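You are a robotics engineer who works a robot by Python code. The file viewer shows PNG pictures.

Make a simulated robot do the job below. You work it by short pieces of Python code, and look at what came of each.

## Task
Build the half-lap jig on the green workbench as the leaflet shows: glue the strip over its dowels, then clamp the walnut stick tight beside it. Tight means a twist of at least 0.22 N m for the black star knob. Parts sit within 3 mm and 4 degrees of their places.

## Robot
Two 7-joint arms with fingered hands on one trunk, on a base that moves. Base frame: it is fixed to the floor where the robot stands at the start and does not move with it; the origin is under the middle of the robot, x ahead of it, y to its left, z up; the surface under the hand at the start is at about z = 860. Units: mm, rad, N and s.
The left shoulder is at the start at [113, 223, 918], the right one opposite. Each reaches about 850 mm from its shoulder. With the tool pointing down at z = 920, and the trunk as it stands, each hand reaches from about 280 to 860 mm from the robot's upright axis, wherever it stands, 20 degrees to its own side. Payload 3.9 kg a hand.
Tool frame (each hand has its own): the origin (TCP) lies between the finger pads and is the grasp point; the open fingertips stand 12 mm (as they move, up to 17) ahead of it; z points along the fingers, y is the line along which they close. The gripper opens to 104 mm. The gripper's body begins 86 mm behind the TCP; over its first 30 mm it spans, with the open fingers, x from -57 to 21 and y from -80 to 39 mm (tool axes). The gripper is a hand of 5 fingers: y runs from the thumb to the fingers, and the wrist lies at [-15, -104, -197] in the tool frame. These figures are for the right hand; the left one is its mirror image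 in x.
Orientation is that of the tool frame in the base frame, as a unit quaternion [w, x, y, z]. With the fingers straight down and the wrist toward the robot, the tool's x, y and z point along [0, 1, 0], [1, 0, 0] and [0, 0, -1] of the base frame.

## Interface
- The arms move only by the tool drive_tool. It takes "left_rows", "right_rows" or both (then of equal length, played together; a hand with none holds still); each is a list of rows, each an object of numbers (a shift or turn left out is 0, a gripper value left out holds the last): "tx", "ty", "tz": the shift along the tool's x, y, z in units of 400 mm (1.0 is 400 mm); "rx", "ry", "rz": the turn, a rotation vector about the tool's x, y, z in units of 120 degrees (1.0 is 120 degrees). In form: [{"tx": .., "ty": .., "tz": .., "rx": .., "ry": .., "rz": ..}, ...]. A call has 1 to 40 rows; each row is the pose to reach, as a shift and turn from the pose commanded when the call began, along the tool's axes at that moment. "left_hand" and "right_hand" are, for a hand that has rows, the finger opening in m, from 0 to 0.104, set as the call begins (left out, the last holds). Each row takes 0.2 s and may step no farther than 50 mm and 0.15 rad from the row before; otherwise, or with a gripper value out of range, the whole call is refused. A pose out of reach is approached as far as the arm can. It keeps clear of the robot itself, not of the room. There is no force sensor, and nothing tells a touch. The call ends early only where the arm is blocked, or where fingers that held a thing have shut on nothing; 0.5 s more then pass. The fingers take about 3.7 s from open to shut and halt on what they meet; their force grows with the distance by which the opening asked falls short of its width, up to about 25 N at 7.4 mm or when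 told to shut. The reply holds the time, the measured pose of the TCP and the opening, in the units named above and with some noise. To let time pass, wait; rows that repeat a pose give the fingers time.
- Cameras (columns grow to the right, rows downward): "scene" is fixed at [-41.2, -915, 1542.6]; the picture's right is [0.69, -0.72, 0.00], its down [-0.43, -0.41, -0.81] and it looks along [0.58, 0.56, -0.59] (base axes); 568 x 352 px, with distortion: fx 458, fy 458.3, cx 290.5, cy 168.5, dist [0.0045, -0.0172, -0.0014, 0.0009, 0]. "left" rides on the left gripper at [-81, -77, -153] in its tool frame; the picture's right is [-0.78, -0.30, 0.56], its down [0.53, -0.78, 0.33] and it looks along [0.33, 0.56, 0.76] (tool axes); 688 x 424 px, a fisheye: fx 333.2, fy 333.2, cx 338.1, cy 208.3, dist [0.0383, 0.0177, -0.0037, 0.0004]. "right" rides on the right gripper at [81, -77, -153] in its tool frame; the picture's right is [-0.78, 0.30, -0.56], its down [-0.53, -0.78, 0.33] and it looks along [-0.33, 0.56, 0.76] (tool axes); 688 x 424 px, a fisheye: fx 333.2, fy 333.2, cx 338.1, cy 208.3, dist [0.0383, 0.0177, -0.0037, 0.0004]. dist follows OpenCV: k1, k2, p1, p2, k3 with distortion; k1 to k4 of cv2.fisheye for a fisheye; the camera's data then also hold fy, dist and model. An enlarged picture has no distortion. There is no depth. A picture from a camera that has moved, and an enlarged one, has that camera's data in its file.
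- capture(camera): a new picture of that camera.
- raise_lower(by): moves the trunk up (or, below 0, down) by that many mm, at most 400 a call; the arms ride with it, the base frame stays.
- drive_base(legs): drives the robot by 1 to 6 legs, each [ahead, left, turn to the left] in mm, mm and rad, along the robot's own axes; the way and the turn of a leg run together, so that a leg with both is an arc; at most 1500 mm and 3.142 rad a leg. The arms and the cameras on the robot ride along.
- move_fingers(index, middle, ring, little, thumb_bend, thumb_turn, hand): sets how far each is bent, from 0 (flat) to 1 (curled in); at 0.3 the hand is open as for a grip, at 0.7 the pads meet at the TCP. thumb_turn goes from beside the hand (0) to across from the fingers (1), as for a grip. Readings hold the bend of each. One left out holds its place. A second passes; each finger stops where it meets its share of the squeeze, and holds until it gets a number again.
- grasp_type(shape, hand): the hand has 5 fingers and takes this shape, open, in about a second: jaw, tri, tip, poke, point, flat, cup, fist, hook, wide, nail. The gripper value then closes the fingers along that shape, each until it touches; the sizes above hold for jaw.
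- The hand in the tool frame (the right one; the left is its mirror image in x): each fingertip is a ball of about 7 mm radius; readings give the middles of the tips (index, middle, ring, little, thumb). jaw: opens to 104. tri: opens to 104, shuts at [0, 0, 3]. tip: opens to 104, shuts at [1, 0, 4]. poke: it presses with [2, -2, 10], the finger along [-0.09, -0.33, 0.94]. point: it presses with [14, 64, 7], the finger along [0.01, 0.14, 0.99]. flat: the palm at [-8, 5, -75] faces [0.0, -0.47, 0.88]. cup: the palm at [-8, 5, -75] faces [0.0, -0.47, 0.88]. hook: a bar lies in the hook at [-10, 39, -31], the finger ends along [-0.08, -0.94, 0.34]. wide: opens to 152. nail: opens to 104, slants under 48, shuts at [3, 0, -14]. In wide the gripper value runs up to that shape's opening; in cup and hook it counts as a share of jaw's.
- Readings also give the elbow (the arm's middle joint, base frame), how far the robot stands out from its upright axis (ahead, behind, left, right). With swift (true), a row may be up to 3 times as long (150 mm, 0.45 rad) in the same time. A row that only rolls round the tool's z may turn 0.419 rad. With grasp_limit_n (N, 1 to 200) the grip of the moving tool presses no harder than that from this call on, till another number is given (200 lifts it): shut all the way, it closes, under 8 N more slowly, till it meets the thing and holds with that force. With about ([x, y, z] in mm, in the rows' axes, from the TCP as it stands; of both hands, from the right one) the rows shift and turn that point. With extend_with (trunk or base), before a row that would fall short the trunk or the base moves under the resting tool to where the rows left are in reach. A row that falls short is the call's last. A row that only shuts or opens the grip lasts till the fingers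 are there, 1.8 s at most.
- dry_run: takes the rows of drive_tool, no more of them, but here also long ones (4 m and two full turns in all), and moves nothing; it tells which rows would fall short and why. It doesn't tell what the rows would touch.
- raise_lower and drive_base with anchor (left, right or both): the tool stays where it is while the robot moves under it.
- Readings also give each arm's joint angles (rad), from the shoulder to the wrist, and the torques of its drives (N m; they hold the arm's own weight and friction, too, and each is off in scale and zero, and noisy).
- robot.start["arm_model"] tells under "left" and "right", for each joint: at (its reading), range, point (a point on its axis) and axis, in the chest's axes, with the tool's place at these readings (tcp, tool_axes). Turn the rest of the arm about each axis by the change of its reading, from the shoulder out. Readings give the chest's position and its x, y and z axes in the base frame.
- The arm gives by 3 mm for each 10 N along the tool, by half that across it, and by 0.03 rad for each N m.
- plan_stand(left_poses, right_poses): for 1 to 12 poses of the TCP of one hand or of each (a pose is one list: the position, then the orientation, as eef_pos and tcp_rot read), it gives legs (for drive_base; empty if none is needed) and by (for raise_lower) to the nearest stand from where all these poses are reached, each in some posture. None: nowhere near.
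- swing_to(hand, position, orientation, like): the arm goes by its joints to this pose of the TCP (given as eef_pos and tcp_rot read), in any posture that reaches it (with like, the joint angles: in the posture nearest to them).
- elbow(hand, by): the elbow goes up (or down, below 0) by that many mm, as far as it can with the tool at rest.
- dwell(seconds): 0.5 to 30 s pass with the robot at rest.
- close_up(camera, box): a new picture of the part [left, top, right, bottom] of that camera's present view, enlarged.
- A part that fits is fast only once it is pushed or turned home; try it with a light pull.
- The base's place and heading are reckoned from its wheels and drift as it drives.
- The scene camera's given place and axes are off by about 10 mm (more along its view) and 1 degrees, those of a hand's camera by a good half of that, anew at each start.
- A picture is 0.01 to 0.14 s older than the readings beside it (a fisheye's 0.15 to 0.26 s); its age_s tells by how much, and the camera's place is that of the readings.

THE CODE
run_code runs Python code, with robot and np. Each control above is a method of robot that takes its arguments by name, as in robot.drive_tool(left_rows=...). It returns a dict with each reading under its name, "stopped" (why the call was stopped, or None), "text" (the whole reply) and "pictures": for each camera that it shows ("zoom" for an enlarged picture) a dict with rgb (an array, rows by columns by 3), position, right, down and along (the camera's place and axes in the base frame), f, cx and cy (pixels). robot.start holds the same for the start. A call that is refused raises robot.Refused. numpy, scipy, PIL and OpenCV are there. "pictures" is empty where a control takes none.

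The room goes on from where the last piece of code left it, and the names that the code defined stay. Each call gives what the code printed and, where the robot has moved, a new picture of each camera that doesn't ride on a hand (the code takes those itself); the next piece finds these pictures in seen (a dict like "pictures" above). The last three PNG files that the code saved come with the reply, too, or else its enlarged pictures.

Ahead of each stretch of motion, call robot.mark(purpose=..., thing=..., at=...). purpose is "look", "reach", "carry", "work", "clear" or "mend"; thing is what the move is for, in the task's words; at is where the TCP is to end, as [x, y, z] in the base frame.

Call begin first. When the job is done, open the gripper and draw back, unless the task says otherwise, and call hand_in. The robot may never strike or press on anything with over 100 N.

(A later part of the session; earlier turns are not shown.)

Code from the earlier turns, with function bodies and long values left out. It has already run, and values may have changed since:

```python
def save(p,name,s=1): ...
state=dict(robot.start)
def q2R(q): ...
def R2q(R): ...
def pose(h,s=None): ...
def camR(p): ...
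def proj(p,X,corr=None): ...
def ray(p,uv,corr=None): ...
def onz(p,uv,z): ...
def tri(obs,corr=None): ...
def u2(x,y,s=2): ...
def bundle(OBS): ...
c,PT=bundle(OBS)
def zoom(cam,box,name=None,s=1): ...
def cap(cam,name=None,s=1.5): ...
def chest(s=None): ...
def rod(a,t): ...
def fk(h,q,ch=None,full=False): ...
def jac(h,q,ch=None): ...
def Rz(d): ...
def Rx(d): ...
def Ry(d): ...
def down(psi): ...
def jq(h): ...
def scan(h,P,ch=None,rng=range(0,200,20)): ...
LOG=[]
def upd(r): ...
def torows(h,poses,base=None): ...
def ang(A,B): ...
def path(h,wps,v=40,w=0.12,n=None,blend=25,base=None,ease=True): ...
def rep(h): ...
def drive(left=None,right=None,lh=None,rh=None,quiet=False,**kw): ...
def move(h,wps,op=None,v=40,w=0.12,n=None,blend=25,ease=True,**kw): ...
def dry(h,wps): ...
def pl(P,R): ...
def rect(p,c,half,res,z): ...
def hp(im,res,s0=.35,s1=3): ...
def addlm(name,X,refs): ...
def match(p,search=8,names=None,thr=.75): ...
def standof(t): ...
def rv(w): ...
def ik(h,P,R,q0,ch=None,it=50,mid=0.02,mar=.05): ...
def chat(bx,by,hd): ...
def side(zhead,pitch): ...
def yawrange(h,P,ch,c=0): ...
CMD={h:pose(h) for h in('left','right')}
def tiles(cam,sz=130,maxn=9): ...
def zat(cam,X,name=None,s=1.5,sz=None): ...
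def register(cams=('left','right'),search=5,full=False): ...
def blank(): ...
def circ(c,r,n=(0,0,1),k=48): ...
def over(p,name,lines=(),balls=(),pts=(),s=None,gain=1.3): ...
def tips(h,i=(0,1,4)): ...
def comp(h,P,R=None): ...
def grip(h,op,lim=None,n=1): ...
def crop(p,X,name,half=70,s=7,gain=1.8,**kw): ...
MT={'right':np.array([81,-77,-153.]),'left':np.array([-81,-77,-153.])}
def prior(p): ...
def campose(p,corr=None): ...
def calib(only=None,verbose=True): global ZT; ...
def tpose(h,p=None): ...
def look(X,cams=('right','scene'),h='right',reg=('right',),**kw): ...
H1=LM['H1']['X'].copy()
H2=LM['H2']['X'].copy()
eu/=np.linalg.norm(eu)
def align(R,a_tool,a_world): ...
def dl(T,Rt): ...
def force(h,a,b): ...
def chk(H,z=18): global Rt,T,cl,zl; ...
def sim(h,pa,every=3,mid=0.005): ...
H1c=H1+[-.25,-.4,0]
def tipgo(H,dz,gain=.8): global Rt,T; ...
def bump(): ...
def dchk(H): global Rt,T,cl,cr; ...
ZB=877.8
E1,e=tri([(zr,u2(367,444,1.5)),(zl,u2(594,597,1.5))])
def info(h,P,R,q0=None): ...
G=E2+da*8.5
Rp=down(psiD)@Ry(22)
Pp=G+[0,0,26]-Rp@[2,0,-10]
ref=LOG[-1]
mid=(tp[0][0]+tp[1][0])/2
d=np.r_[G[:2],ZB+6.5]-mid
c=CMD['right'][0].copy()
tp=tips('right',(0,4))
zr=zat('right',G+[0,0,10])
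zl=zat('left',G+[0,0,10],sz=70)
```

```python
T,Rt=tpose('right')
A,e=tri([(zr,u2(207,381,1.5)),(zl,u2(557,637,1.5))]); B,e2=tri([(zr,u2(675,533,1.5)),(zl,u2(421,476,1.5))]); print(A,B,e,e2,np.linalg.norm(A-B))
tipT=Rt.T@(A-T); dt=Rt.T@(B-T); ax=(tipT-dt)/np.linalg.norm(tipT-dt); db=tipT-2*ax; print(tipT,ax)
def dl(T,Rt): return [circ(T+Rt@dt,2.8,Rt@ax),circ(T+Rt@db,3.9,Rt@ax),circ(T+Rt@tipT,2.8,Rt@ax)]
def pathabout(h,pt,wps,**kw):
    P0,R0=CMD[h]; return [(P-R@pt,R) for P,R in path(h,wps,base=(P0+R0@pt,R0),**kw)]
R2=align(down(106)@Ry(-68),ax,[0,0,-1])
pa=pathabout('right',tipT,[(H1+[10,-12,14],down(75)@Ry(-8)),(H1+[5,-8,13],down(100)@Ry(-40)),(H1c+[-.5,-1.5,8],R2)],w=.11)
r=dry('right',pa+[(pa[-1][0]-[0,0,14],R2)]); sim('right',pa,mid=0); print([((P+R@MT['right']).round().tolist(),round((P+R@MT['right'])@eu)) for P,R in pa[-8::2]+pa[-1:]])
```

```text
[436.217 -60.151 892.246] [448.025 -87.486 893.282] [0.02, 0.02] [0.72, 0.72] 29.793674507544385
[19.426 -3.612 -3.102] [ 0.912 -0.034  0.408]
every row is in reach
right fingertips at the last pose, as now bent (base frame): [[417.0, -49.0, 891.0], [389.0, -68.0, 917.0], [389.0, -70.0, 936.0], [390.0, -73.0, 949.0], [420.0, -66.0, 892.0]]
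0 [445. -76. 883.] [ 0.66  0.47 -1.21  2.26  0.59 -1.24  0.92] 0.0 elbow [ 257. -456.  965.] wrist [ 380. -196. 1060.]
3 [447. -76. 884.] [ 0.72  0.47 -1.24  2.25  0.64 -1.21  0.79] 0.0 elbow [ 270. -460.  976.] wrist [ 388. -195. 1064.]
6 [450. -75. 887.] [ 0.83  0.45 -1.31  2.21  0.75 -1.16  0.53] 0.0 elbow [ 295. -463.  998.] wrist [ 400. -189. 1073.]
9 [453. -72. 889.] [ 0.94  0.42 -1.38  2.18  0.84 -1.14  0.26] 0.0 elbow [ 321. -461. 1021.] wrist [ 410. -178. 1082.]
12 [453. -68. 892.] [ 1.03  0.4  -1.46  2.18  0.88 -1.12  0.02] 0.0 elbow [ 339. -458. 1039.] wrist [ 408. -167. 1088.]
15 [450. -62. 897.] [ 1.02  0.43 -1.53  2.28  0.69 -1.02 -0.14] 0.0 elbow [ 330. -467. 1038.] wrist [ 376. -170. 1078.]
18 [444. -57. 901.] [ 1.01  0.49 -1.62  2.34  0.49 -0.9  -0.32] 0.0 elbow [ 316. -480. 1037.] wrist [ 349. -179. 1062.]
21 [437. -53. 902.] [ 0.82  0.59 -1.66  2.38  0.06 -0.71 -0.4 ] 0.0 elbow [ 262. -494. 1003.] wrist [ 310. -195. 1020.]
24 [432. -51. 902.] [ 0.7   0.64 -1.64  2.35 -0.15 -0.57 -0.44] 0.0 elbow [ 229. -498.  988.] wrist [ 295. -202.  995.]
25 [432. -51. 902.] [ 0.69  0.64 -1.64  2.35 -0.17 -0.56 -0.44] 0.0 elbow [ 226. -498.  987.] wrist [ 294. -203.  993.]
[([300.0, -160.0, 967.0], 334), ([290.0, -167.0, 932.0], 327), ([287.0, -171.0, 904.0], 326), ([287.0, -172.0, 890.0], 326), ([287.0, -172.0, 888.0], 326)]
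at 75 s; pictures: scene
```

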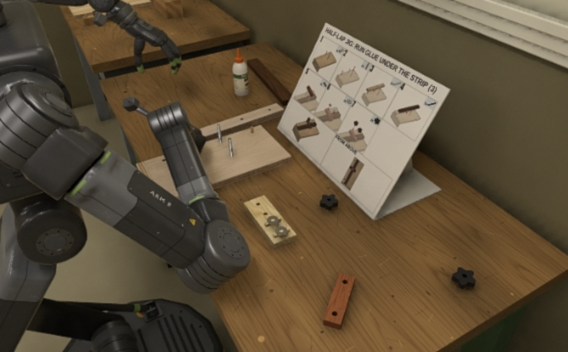

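```python
robot.mark(purpose='mend',thing='second dowel',at=(pa[-1][0]-[0,0,12]).round().tolist())
drive(right=pa+[pa[-1]]); print(state['right_elbow'],state['right_fingertips'])
register(); T,Rt=tpose('right'); print(T-CMD['right'][0],'tip',T+Rt@tipT-H1c)
zr=zat('right',H1+[0,0,15]); zl=zat('left',H1+[0,0,15],sz=70)
L=dl(T,Rt)+[circ(H1c,4.2)]
cr=crop(zr,H1+[0,0,18],'a.png',half=230,s=2,lines=L);cl=crop(zl,H1+[0,0,18],'b.png',half=160,s=3,gain=1.4,lines=L)
```

```text
right at [431.9 -50.6 902.4] err [-0.   0.8  0.1] rot [-0.001 -0.001 -0.004] open 2.9 q [ 0.684  0.632 -1.644  2.353 -0.173 -0.574 -0.44 ] t 80.9
[228.5, -497.3, 983.0] [[3.4, 5.8, -13.6], [-8.1, -2.8, -53.8], [-25.3, -4.9, -62.4], [-37.3, -7.0, -67.6], [2.7, -11.6, -16.4]]
[1, 3, 1, 2, 4, 2, 3, 1, 2, 0, 0, 0, 0]
('left', 80.9) 19 med 0.09 bad 0 vs tcp [ 0.6  0.3 -1.5] vs cam [-0.6  0.5  0.4] [-1.3 -0.2 -0.7]
[-0.046  1.66  -0.738] tip [-0.58   0.161  7.281]
at 81 s; pictures: scene, a.png, b.png
```

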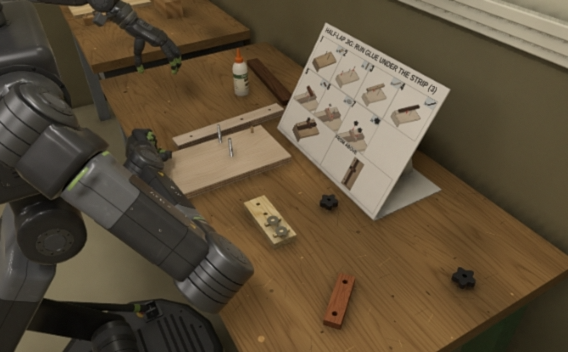

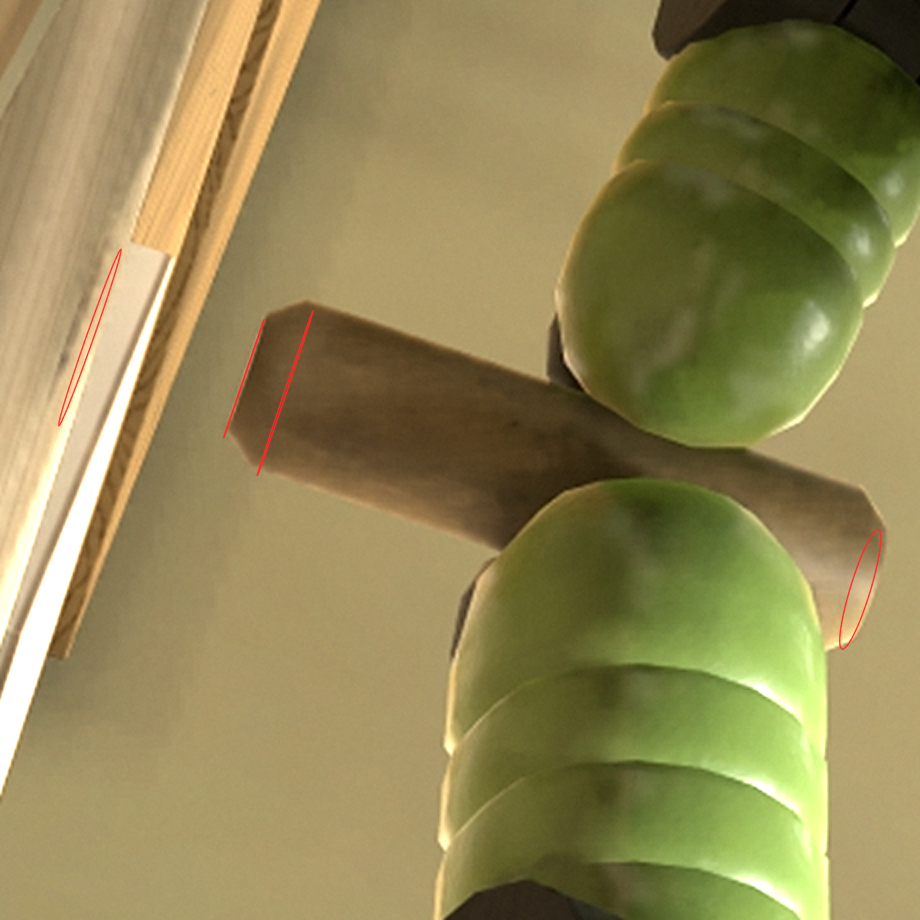

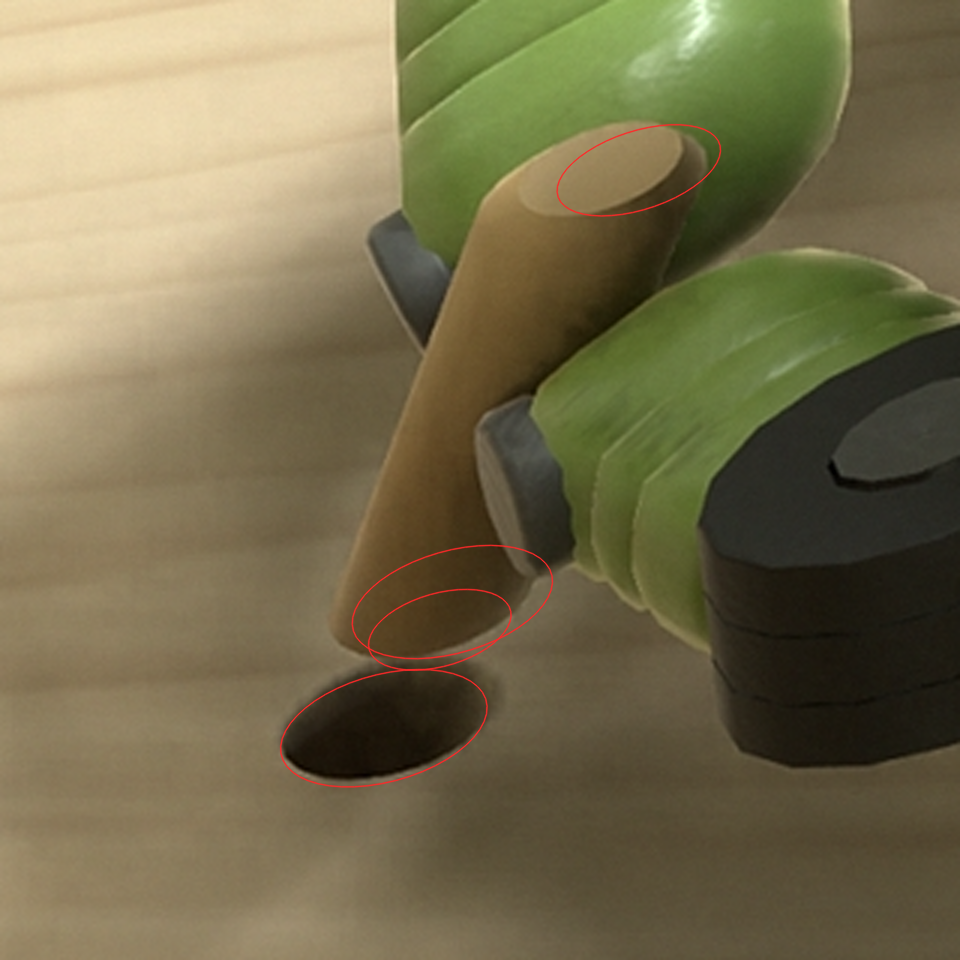

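```python
zs=zat('scene',H1+[0,0,15]); cs=crop(zs,H1+[0,0,18],'a.png',half=60,s=8,lines=L)
z1=zat('right',PT['S1']); over(z1,'b.png',lines=[circ(PT['S1'],3),circ(PT['S2'],3),circ(H2+[0,0,17],2.8)],pts=[PT['B_fl'],PT['T_nr']]);
```

```text
at 81 s; pictures: a.png, b.png
```

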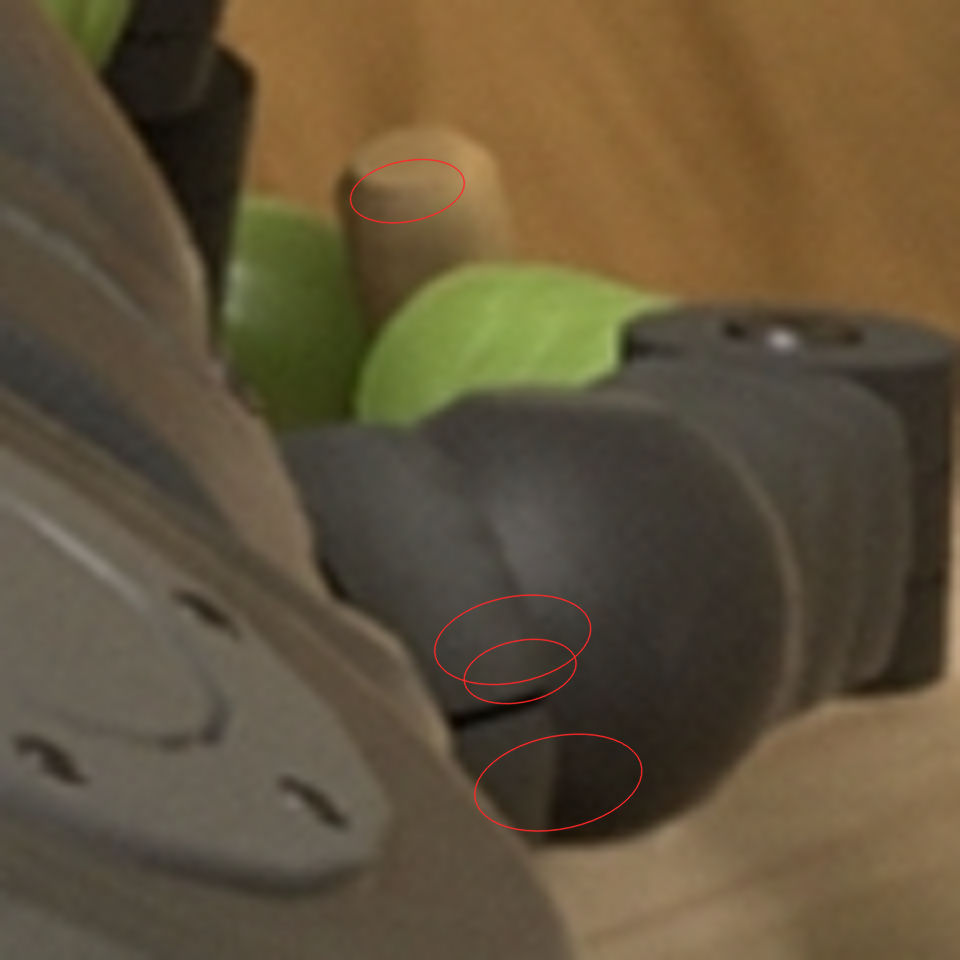

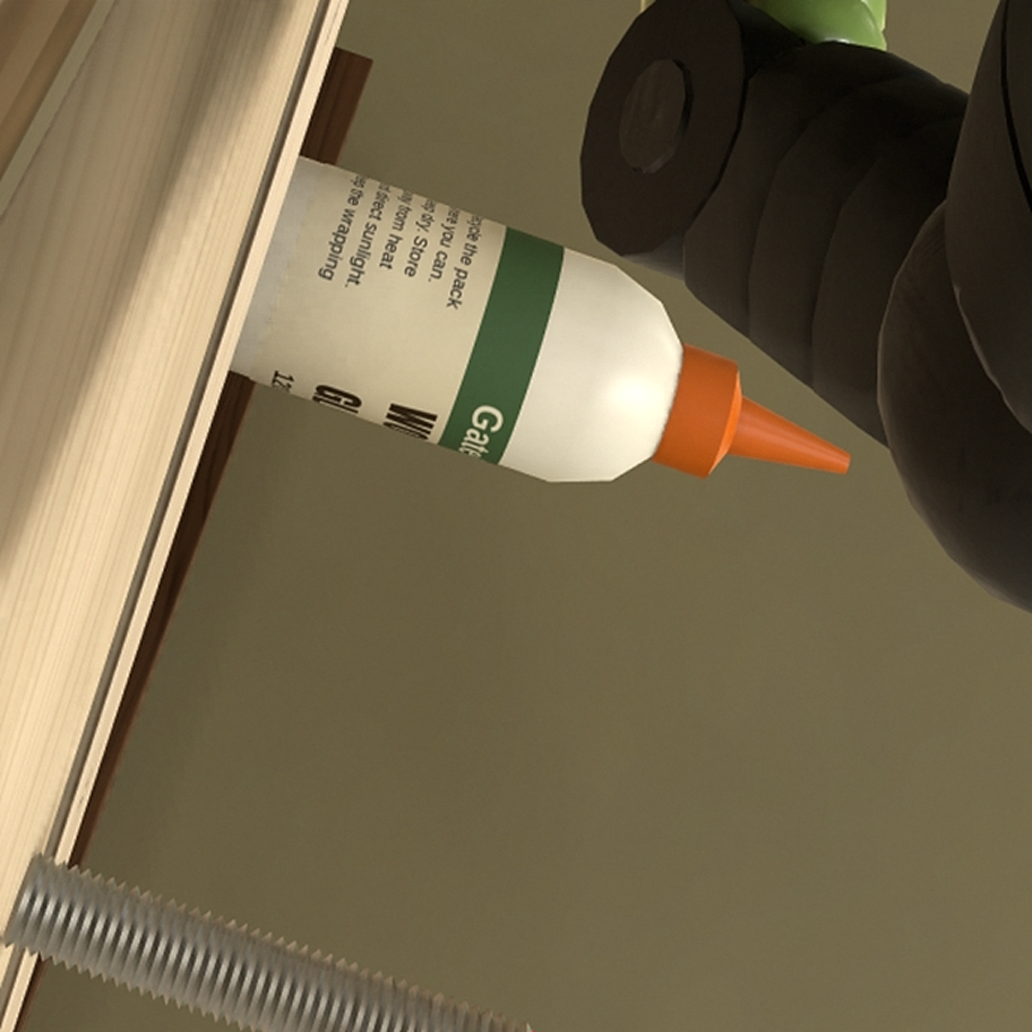

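```python
ZBOT=z1
top,e=tri([(cs,u2(413,156,8)),(cl,u2(600,169,3))]); ring=onz(cl,u2(431,600,3),top[2]-28); hole=onz(cl,u2(388,722,3),H1[2]); print(top-H1c,e,ring-H1c,hole-H1c)
off=ring-hole; print(off)
c=CMD['right'][0]+[-off[0],-off[1],-(off[2]-2-1.2)]
drive(right=[((CMD['right'][0]+c)/2,R2)]+[(c,R2)]*3)
register(('left',)); zl=zat('left',H1+[0,0,15],sz=70); zs=zat('scene',H1+[0,0,15])
L=[circ(hole+[0,0,31.2],2.8),circ(hole+[0,0,3.2],3.9),circ(hole,4.2)]
cs=crop(zs,H1+[0,0,18],'a.png',half=60,s=8,lines=L);cl=crop(zl,H1+[0,0,18],'b.png',half=160,s=3,gain=1.4,lines=L)
```

```text
[ 0.827  0.907 38.265] [0.24, 0.24] [ 0.418  0.677 10.265] [-0.236 -0.349  0.   ]
[ 0.654  1.026 10.265]
right at [430.2 -51.1 895.3] err [-1.1  1.3  0.1] rot [-0.001 -0.001 -0.004] open 2.9 q [ 0.663  0.639 -1.642  2.337 -0.194 -0.552 -0.438] t 81.8
[1, 3, 1, 2, 5, 2, 3, 1, 1]
('left', 81.8) 19 med 0.10 bad 1 vs tcp [ 0.4  0.3 -1.5] vs cam [-0.7  0.4  0.5] [-0.9 -0.7 -0.5]
at 82 s; pictures: scene, a.png, b.png
```

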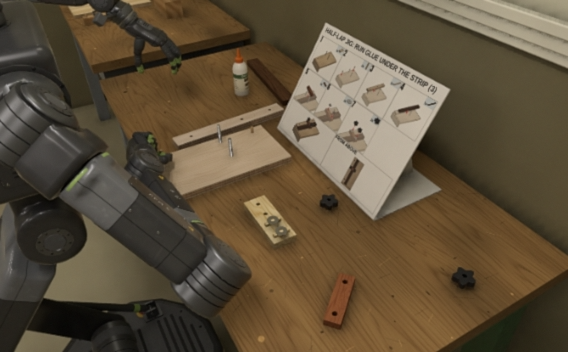

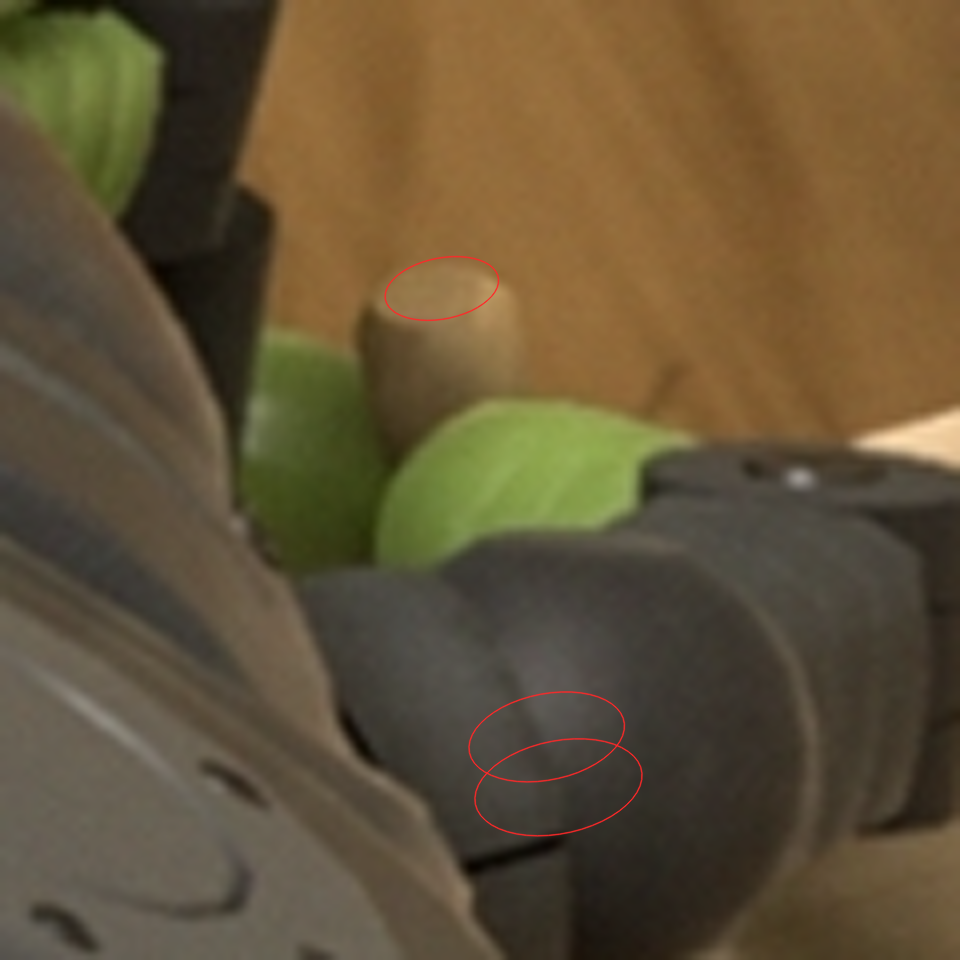

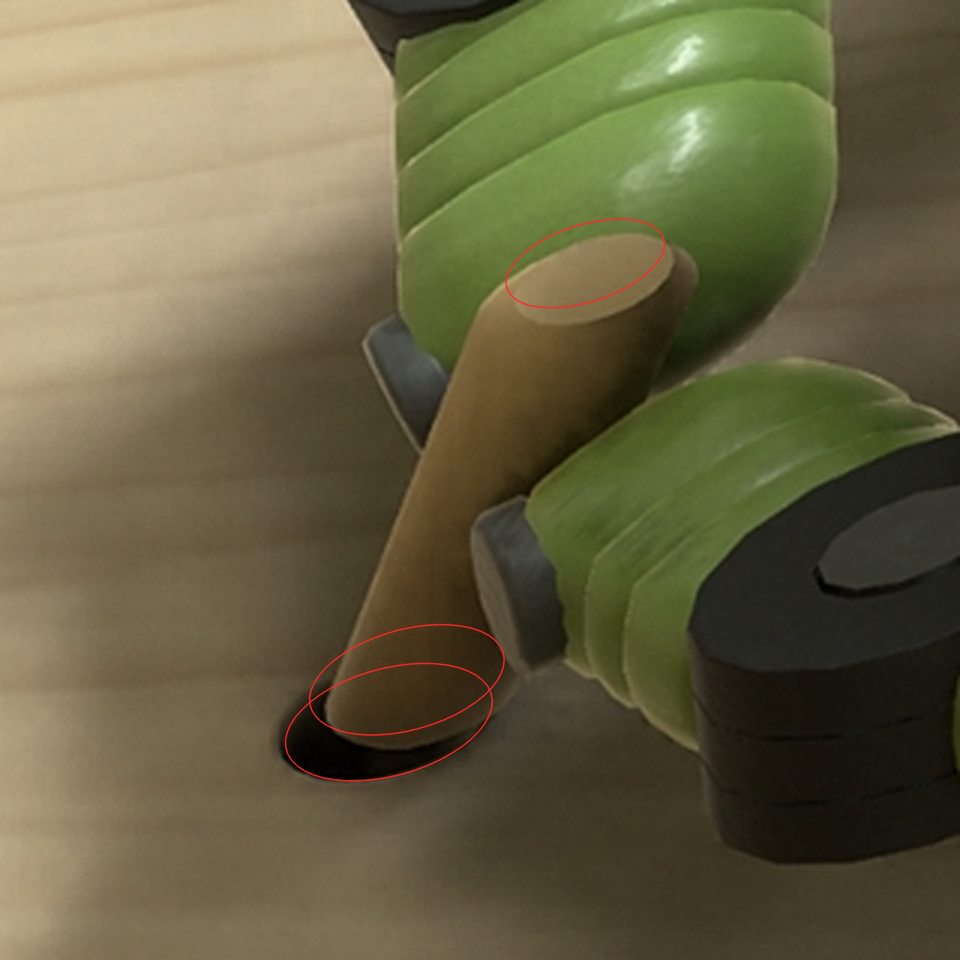

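```python
ref=LOG[-1]; c=CMD['right'][0]+[.8,-.5,0]
drive(right=[(c+[0,0,-z],R2) for z in(0,1.2,2.6,4,5.3,5.3,5.3)]); print(force('right',ref,LOG[-1]),state['right_fingertips'])
register(('left',)); zl=zat('left',H1+[0,0,15],sz=70); zs=zat('scene',H1+[0,0,15])
L=[circ(hole+[0,0,27],2.8),circ(hole,4.2)]
cs=crop(zs,H1+[0,0,18],'a.png',half=60,s=8,lines=L);cl=crop(zl,H1+[0,0,18],'b.png',half=160,s=3,gain=1.4,lines=L)
```

```text
right at [432.6 -51.2 891. ] err [0.5 1.7 1.1] rot [-0.001 -0.001 -0.004] open 2.9 q [ 0.658  0.639 -1.641  2.321 -0.199 -0.536 -0.436] t 83.3
(array([-0.8, -1.6, -2.1]), array([-0.58,  1.15, -0.69, -0.96,  0.25, -0.33,  0.01])) [[4.1, 6.3, -14.2], [-8.1, -2.8, -53.8], [-25.3, -4.9, -62.4], [-37.3, -7.0, -67.6], [1.7, -11.4, -15.9]]
[2, 3, 1, 2, 4, 2, 3, 1, 1]
('left', 83.3) 19 med 0.09 bad 0 vs tcp [ 0.5  0.3 -1.5] vs cam [-0.7  0.4  0.5] [-0.8 -0.7 -0.6]
at 83 s; pictures: scene, a.png, b.png
```

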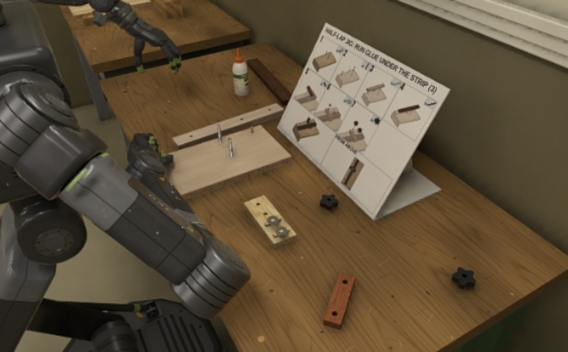

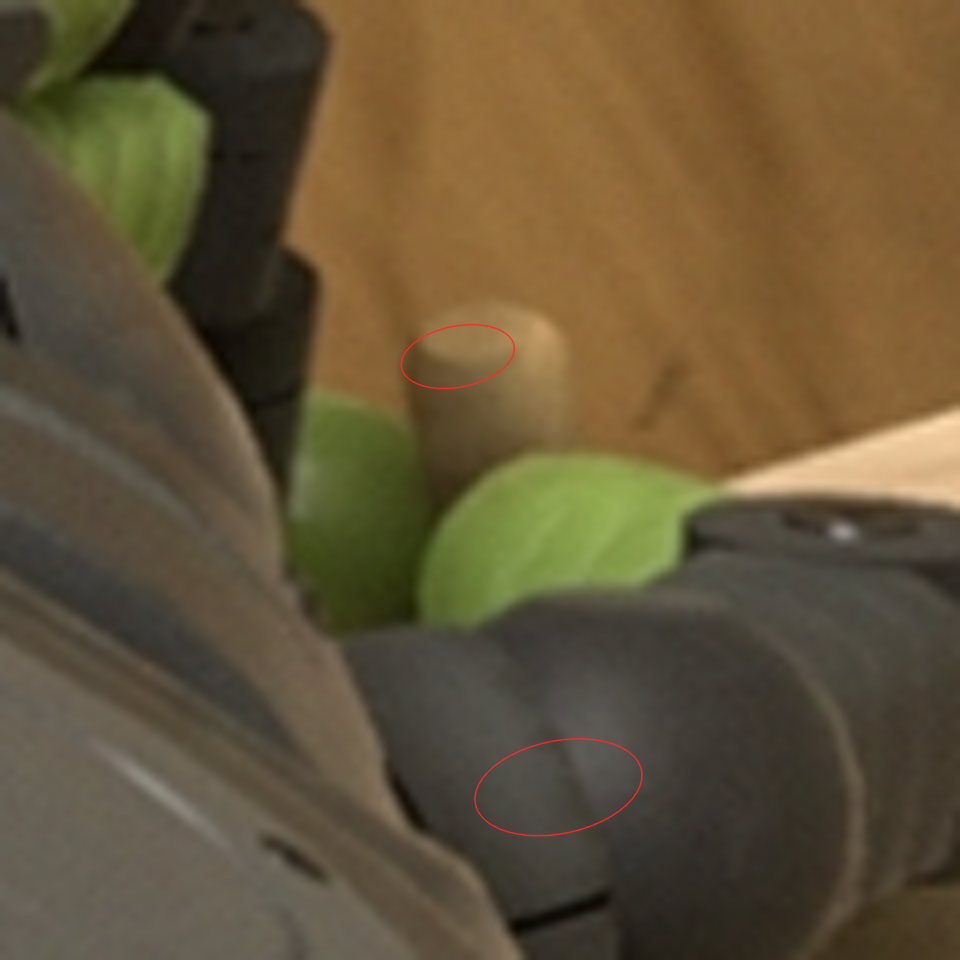

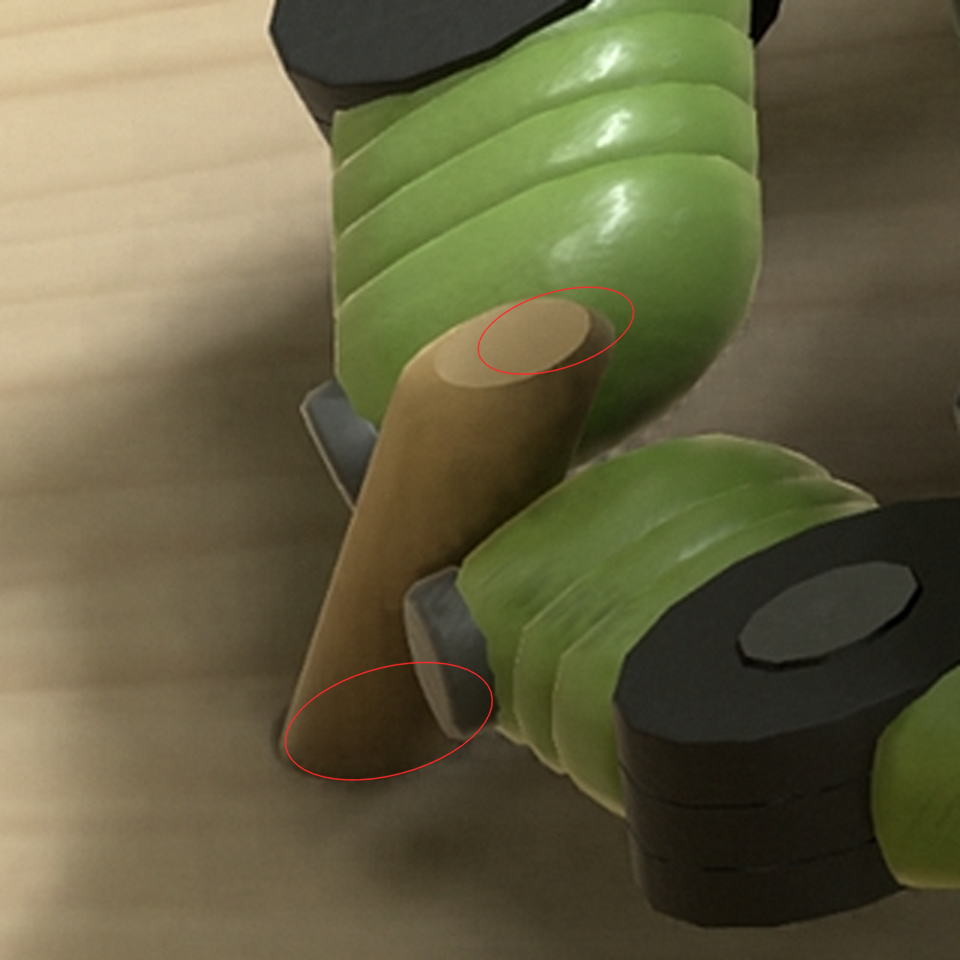

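```python
c=CMD['right'][0]+[-.7,-.2,-.8]
drive(right=[(c,R2)]*3); print(force('right',ref,LOG[-1]))
grip('right',22)
register(('left',)); zl=zat('left',H1+[0,0,15],sz=70); zs=zat('scene',H1+[0,0,15])
cs=crop(zs,H1+[0,0,18],'a.png',half=60,s=8,lines=L);cl=crop(zl,H1+[0,0,18],'b.png',half=160,s=3,gain=1.4,lines=L)
```

```text
right at [431.9 -51.3 889.1] err [0.5 1.8 0. ] rot [-0.003  0.002 -0.002] open 1.8 q [ 0.654  0.637 -1.641  2.318 -0.201 -0.534 -0.436] t 84.4
(array([-0.7,  0.3, -1.7]), array([-0.95,  0.28, -0.58, -0.49,  0.1 ,  0.08,  0.04]))
right at [432.  -51.1 889. ] err [ 0.6  2.  -0.1] rot [-0.004 -0.002 -0.004] open 23.1 q [ 0.654  0.637 -1.641  2.316 -0.202 -0.534 -0.436] t 85.9
[[1.7, 19.0, -13.6], [-8.4, -4.1, -47.7], [-24.5, -5.8, -57.2], [-37.3, -9.4, -62.4], [2.9, -18.3, -14.9]]
[2, 3, 1, 2, 5, 2, 3, 1, 1]
('left', 85.9) 20 med 0.10 bad 0 vs tcp [ 0.5  0.3 -1.5] vs cam [-0.7  0.4  0.5] [-0.7 -0.8 -0.6]
at 86 s; pictures: scene, a.png, b.png
```

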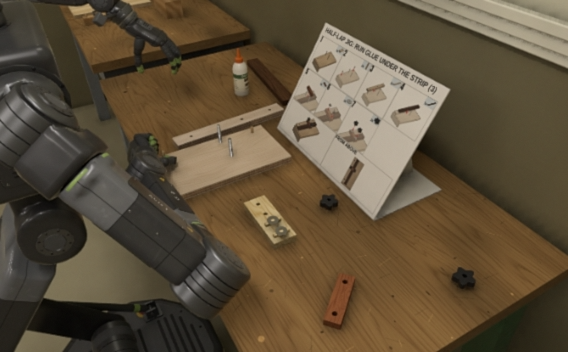

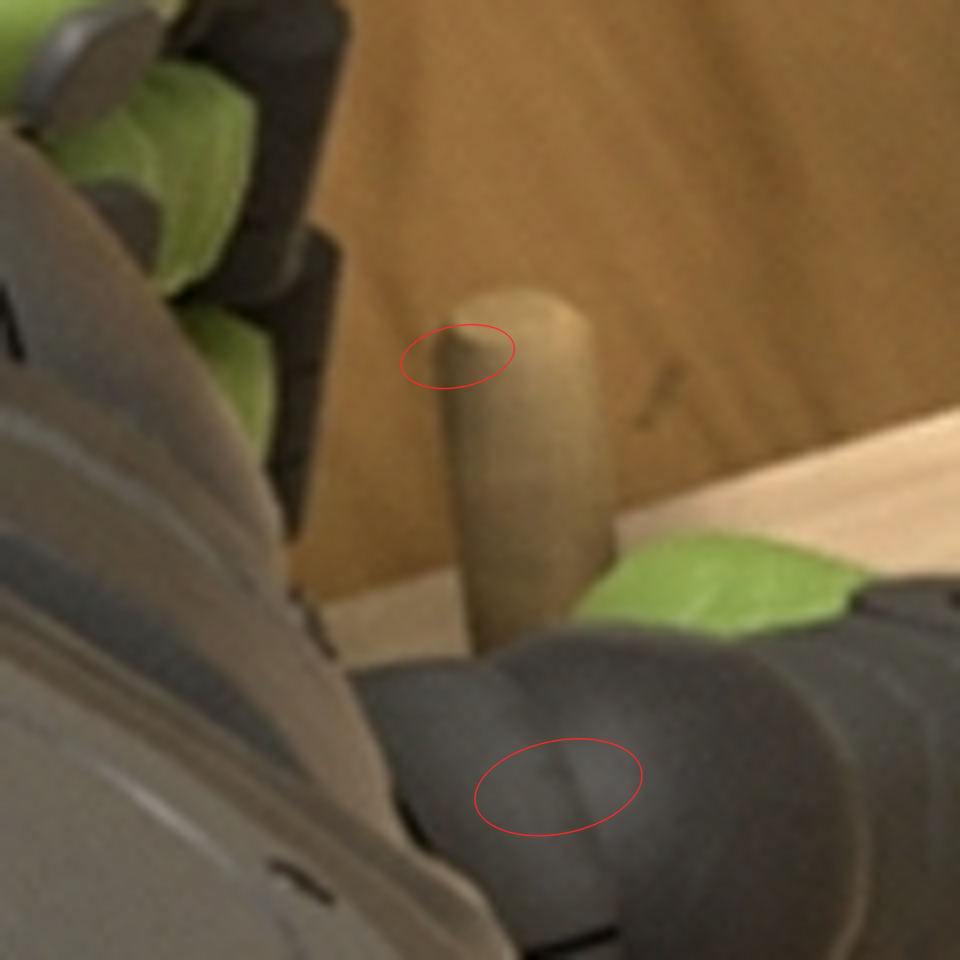

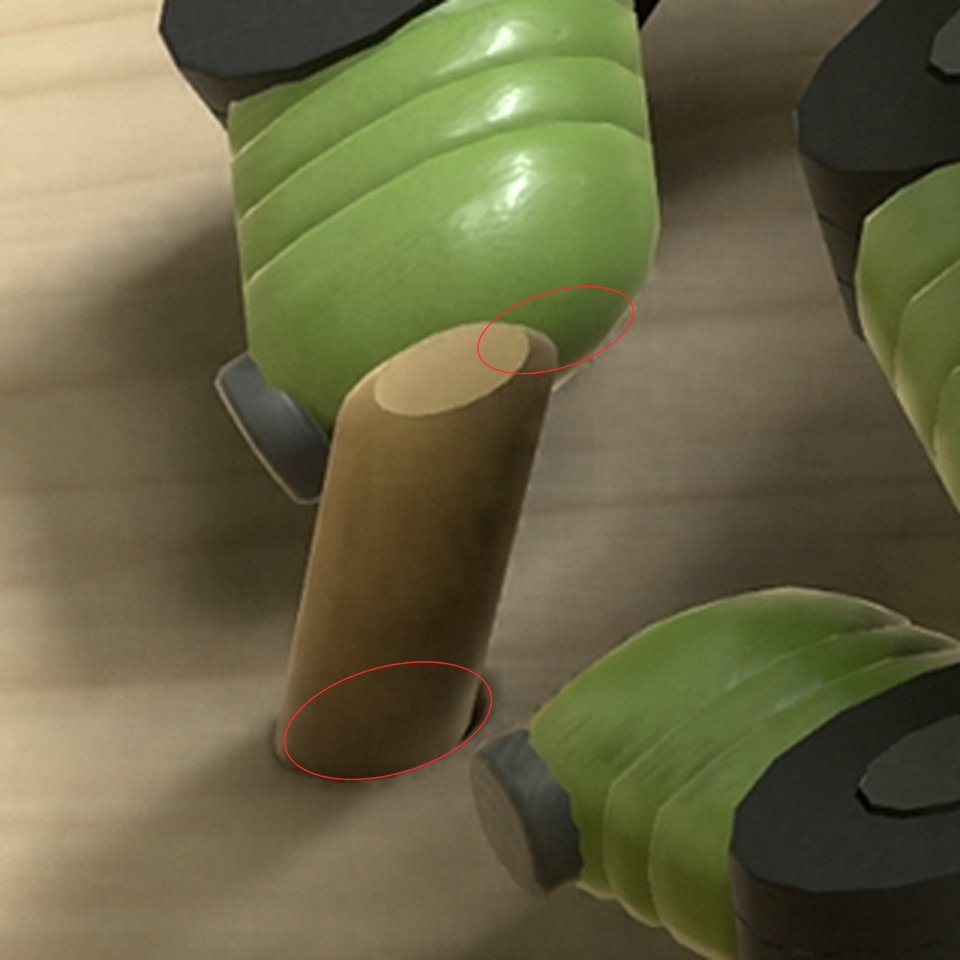

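```python
top,e=tri([(cs,u2(510,316,8)),(cl,u2(452,369,3))]); print(top-hole,e)
c=CMD['right'][0].copy(); R=down(48); bk=np.array([np.cos(np.radians(196)),np.sin(np.radians(196)),0])
pa=path('right',[(c+bk*8+[0,0,12],R2),(c+bk*6+[0,0,36],down(104)@Ry(-60)),(top+[0,0,26],down(80)@Ry(-20)),(top+[0,0,22]-R@[2.4,.3,0],R)],v=12,w=.115,blend=6)
r=dry('right',pa); sim('right',pa,mid=0,every=4)
if 'every row' in r['text']:
    drive(right=pa); upd(robot.grasp_type(shape='poke',hand='right')); print(state['right_elbow'])
    register(); zl=zat('left',H1+[0,0,15],sz=70); zr=zat('right',H1+[0,0,15])
    L=[circ(top,2.8),circ(hole,4.2)]
    cr=crop(zr,H1+[0,0,18],'a.png',half=160,s=3,lines=L);cl=crop(zl,H1+[0,0,18],'b.png',half=160,s=3,gain=1.4,lines=L)
```

```text
[ 3.785  1.005 26.952] [0.09, 0.09]
every row is in reach
right fingertips at the last pose, as now bent (base frame): [[439.0, -41.0, 941.0], [432.0, -66.0, 975.0], [443.0, -78.0, 984.0], [450.0, -88.0, 989.0], [413.0, -69.0, 942.0]]
0 [431. -53. 890.] [ 0.66  0.65 -1.64  2.32 -0.2  -0.52 -0.43] 0.0 elbow [ 218. -498.  984.] wrist [ 293. -205.  981.]
4 [425. -55. 922.] [ 0.79  0.61 -1.66  2.45 -0.01 -0.75 -0.43] 0.0 elbow [ 253. -496. 1001.] wrist [ 292. -197. 1031.]
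8 [426. -55. 928.] [ 0.88  0.43 -1.51  2.46  0.38 -1.15 -0.19] 0.0 elbow [ 306. -458. 1004.] wrist [ 317. -167. 1088.]
12 [427. -55. 930.] [ 0.91  0.3  -1.35  2.36  0.68 -1.39  0.07] 0.0 elbow [ 334. -427. 1005.] wrist [ 357. -148. 1122.]
16 [428. -57. 927.] [ 0.81  0.26 -1.25  2.33  0.65 -1.53  0.41] 0.0 elbow [ 323. -409.  981.] wrist [ 366. -145. 1124.]
19 [428. -57. 927.] [ 0.78  0.25 -1.22  2.32  0.64 -1.57  0.51] 0.0 elbow [ 319. -404.  975.] wrist [ 369. -145. 1124.]
right at [427.9 -58.7 925.6] err [-0.1 -1.8 -1. ] rot [-0.    -0.    -0.002] open 23.1 q [ 0.766  0.241 -1.211  2.32   0.628 -1.581  0.494] t 91.0
[318.9, -405.2, 971.1]
[1, 5, 1, 4, 5, 2, 1, 3, 2, 21, 8, 7, 2, 2, 0, 7]
('left', 92.6) 24 med 0.10 bad 1 vs tcp [ 0.6  0.4 -1.7] vs cam [-0.5  0.7  0.2] [-1.5 -0.4 -0.9]
('right', 92.6) 47 med 0.07 bad 0 vs tcp [ 0.3  2.1 -0.5] vs cam [-1.1  0.7 -0.2] [-1.1  1.2  0.7]
at 93 s; pictures: scene, a.png, b.png
```

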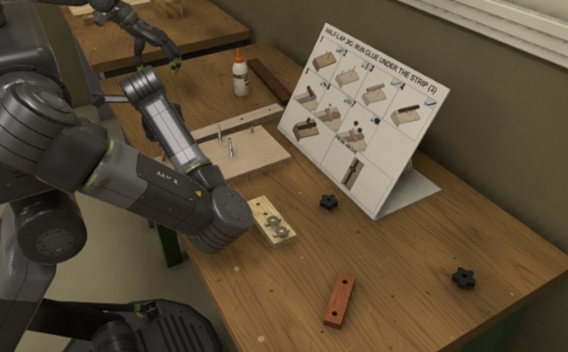

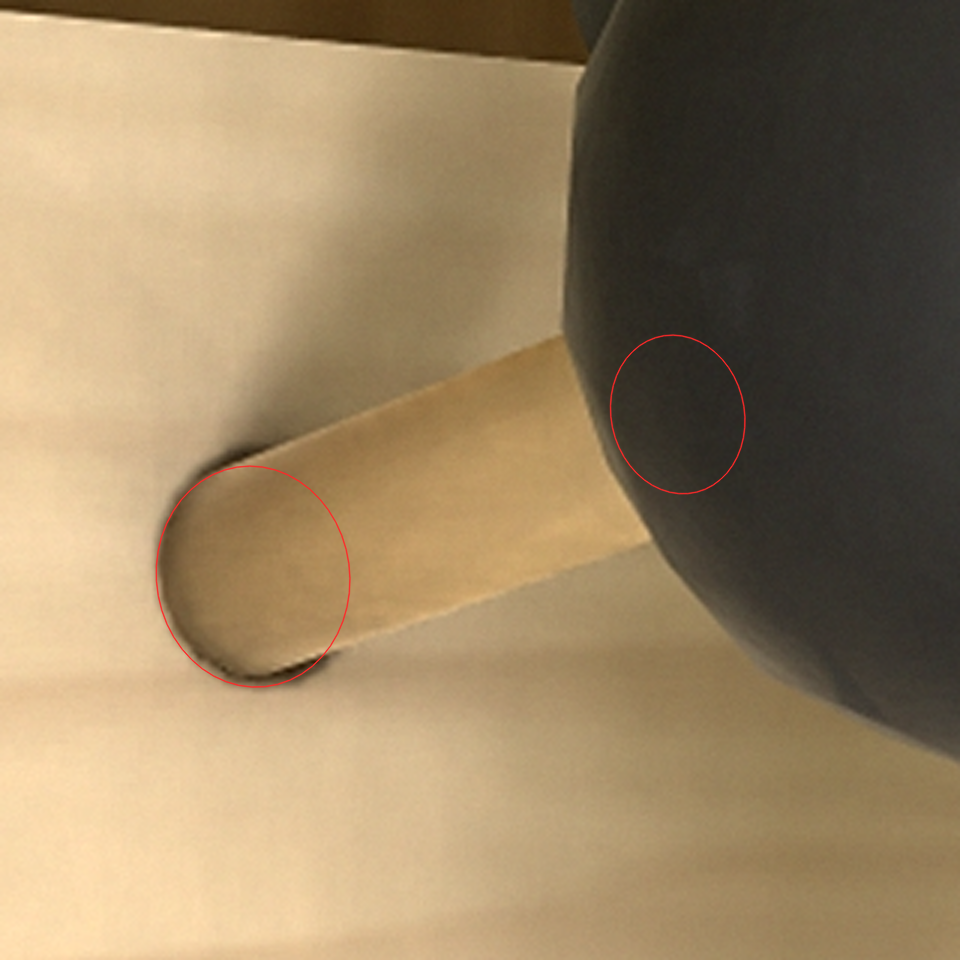

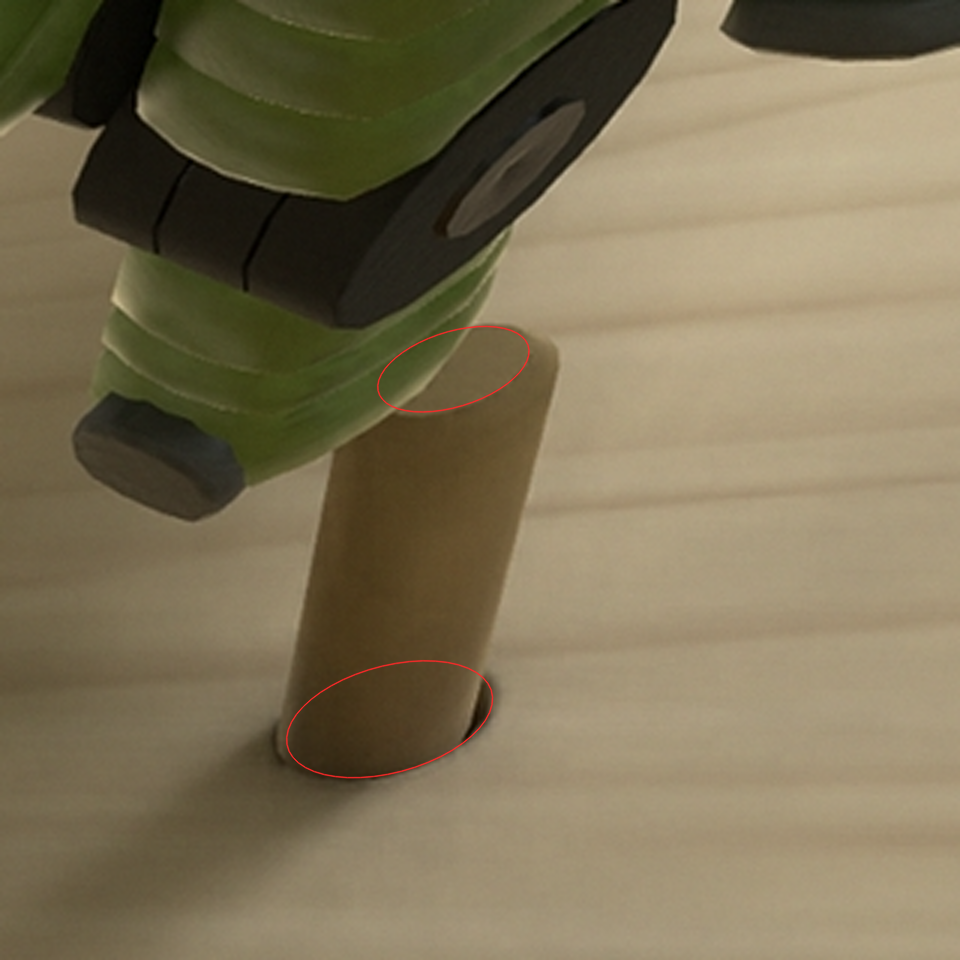

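```python
robot.mark(purpose='work',thing='second dowel',at=(H1+[0,0,26]).round().tolist())
hole=H1c
tg=comp('right',top+[1.0,.2,8.3]-R@[2.3,0.5,3.2]); drive(right=path('right',[tg],v=5)+[tg]*2)
ref=LOG[-1]
def chk(H,z=18):
    global T,Rt,cl,zl,cr,ball
    register(); T,Rt=tpose('right'); ball=tips('right',(0,))[0][0]; print('defl',T-CMD['right'][0],state['right_fingertips'][0],'ball-H',ball-H,force('right',ref,LOG[-1])[0])
    zl=zat('left',H+[0,0,z],sz=70); zr=zat('right',H+[0,0,z]); L=[circ(H+[0,0,15],3.9),circ(H,4.2)]
    cl=crop(zl,H+[0,0,z],'b.png',half=190,s=2,gain=1.4,lines=L,balls=tips('right',(0,)));cr=crop(zr,H+[0,0,z],'a.png',half=190,s=2,gain=1.4,lines=L,balls=tips('right',(0,)))
chk(hole); print(top-hole)
```

```text
right at [428.4 -56.3 917.9] err [-0.5  0.8  0.4] rot [-0.    -0.    -0.002] open 0.1 q [ 0.766  0.251 -1.236  2.309  0.614 -1.552  0.499] t 93.8
[1, 5, 1, 4, 5, 2, 1, 3, 2, 21, 11, 5, 1, 2, 0, 7]
('left', 93.8) 24 med 0.09 bad 1 vs tcp [ 0.6  0.4 -1.7] vs cam [-0.5  0.5  0.3] [-1.5 -0.3 -1. ]
('right', 93.8) 47 med 0.08 bad 0 vs tcp [ 0.1  0.7 -0.6] vs cam [-0.  -1.5  1.2] [0.5 0.6 1.2]
defl [-0.436  1.556 -0.246] [2.6, -1.2, 2.9] ball-H [ 2.839  1.052 36.677] [0. 0. 0.]
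[ 3.549  0.656 26.952]
at 94 s; pictures: scene, b.png, a.png
```

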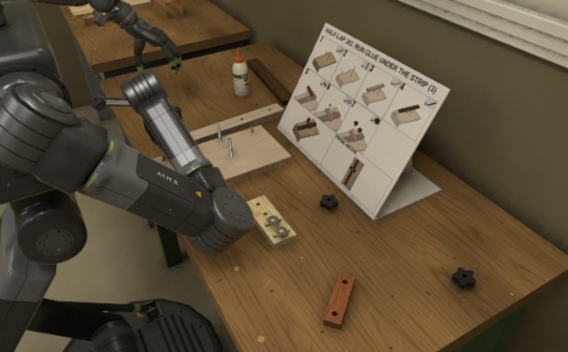

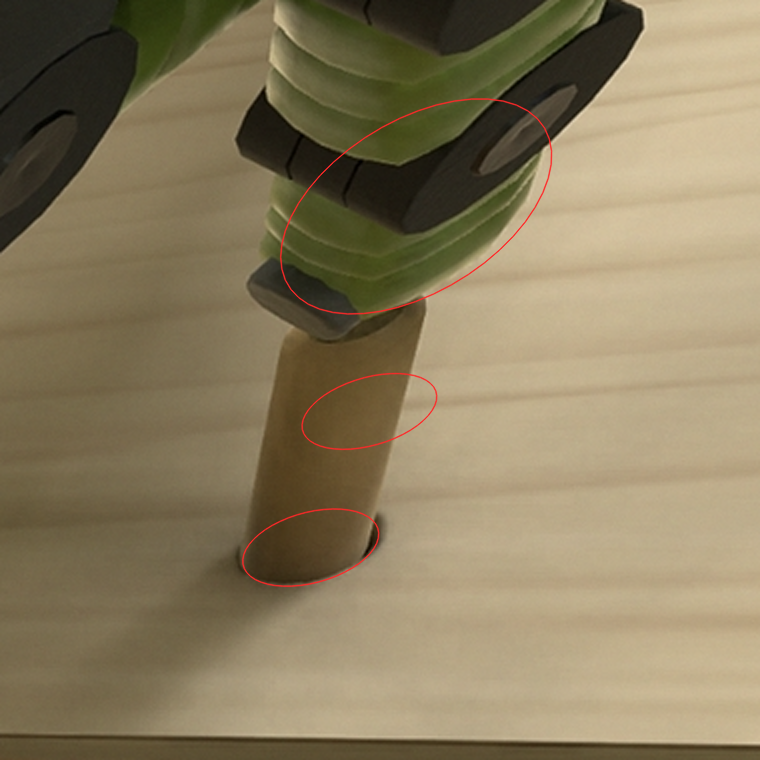

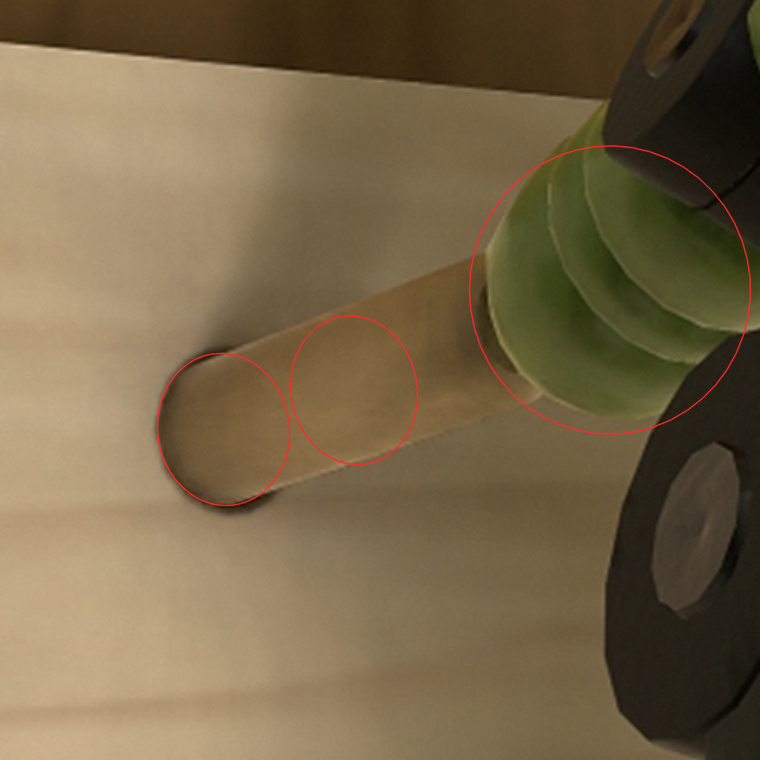

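```python
c=CMD['right'][0].copy()
drive(right=[(c+d,R) for d in([.9,-.6,-1.5],[1,-.7,-3.2],[.8,-.7,-4.6],[-.5,-.9,-5.2],[-1.8,-1.1,-5.6],[-2.7,-1.2,-6],[-2.7,-1.2,-6],[-2.7,-1.2,-6])])
chk(hole)
```

```text
right at [426.8 -56.7 913.3] err [0.6 1.6 1.8] rot [ 0.002 -0.001 -0.002] open 0.1 q [ 0.756  0.265 -1.244  2.314  0.602 -1.541  0.497] t 95.7
[1, 3, 1, 2, 5, 2, 3, 1, 4, 20, 8, 8, 6, 0, 13]
('left', 95.7) 22 med 0.10 bad 1 vs tcp [ 0.5  0.3 -1.7] vs cam [-0.7  0.5  0.3] [-1.1 -0.9 -1. ]
('right', 95.7) 55 med 0.06 bad 0 vs tcp [-0.8 -0.4 -0.4] vs cam [ 0.3 -0.6 -0.6] [-0.   1.1  0.7]
defl [-0.202  1.185  1.361] [2.0, -0.6, 3.6] ball-H [ 1.224 -0.471 31.581] [-1.7 -2.1 -1. ]
at 96 s; pictures: scene, b.png, a.png
```

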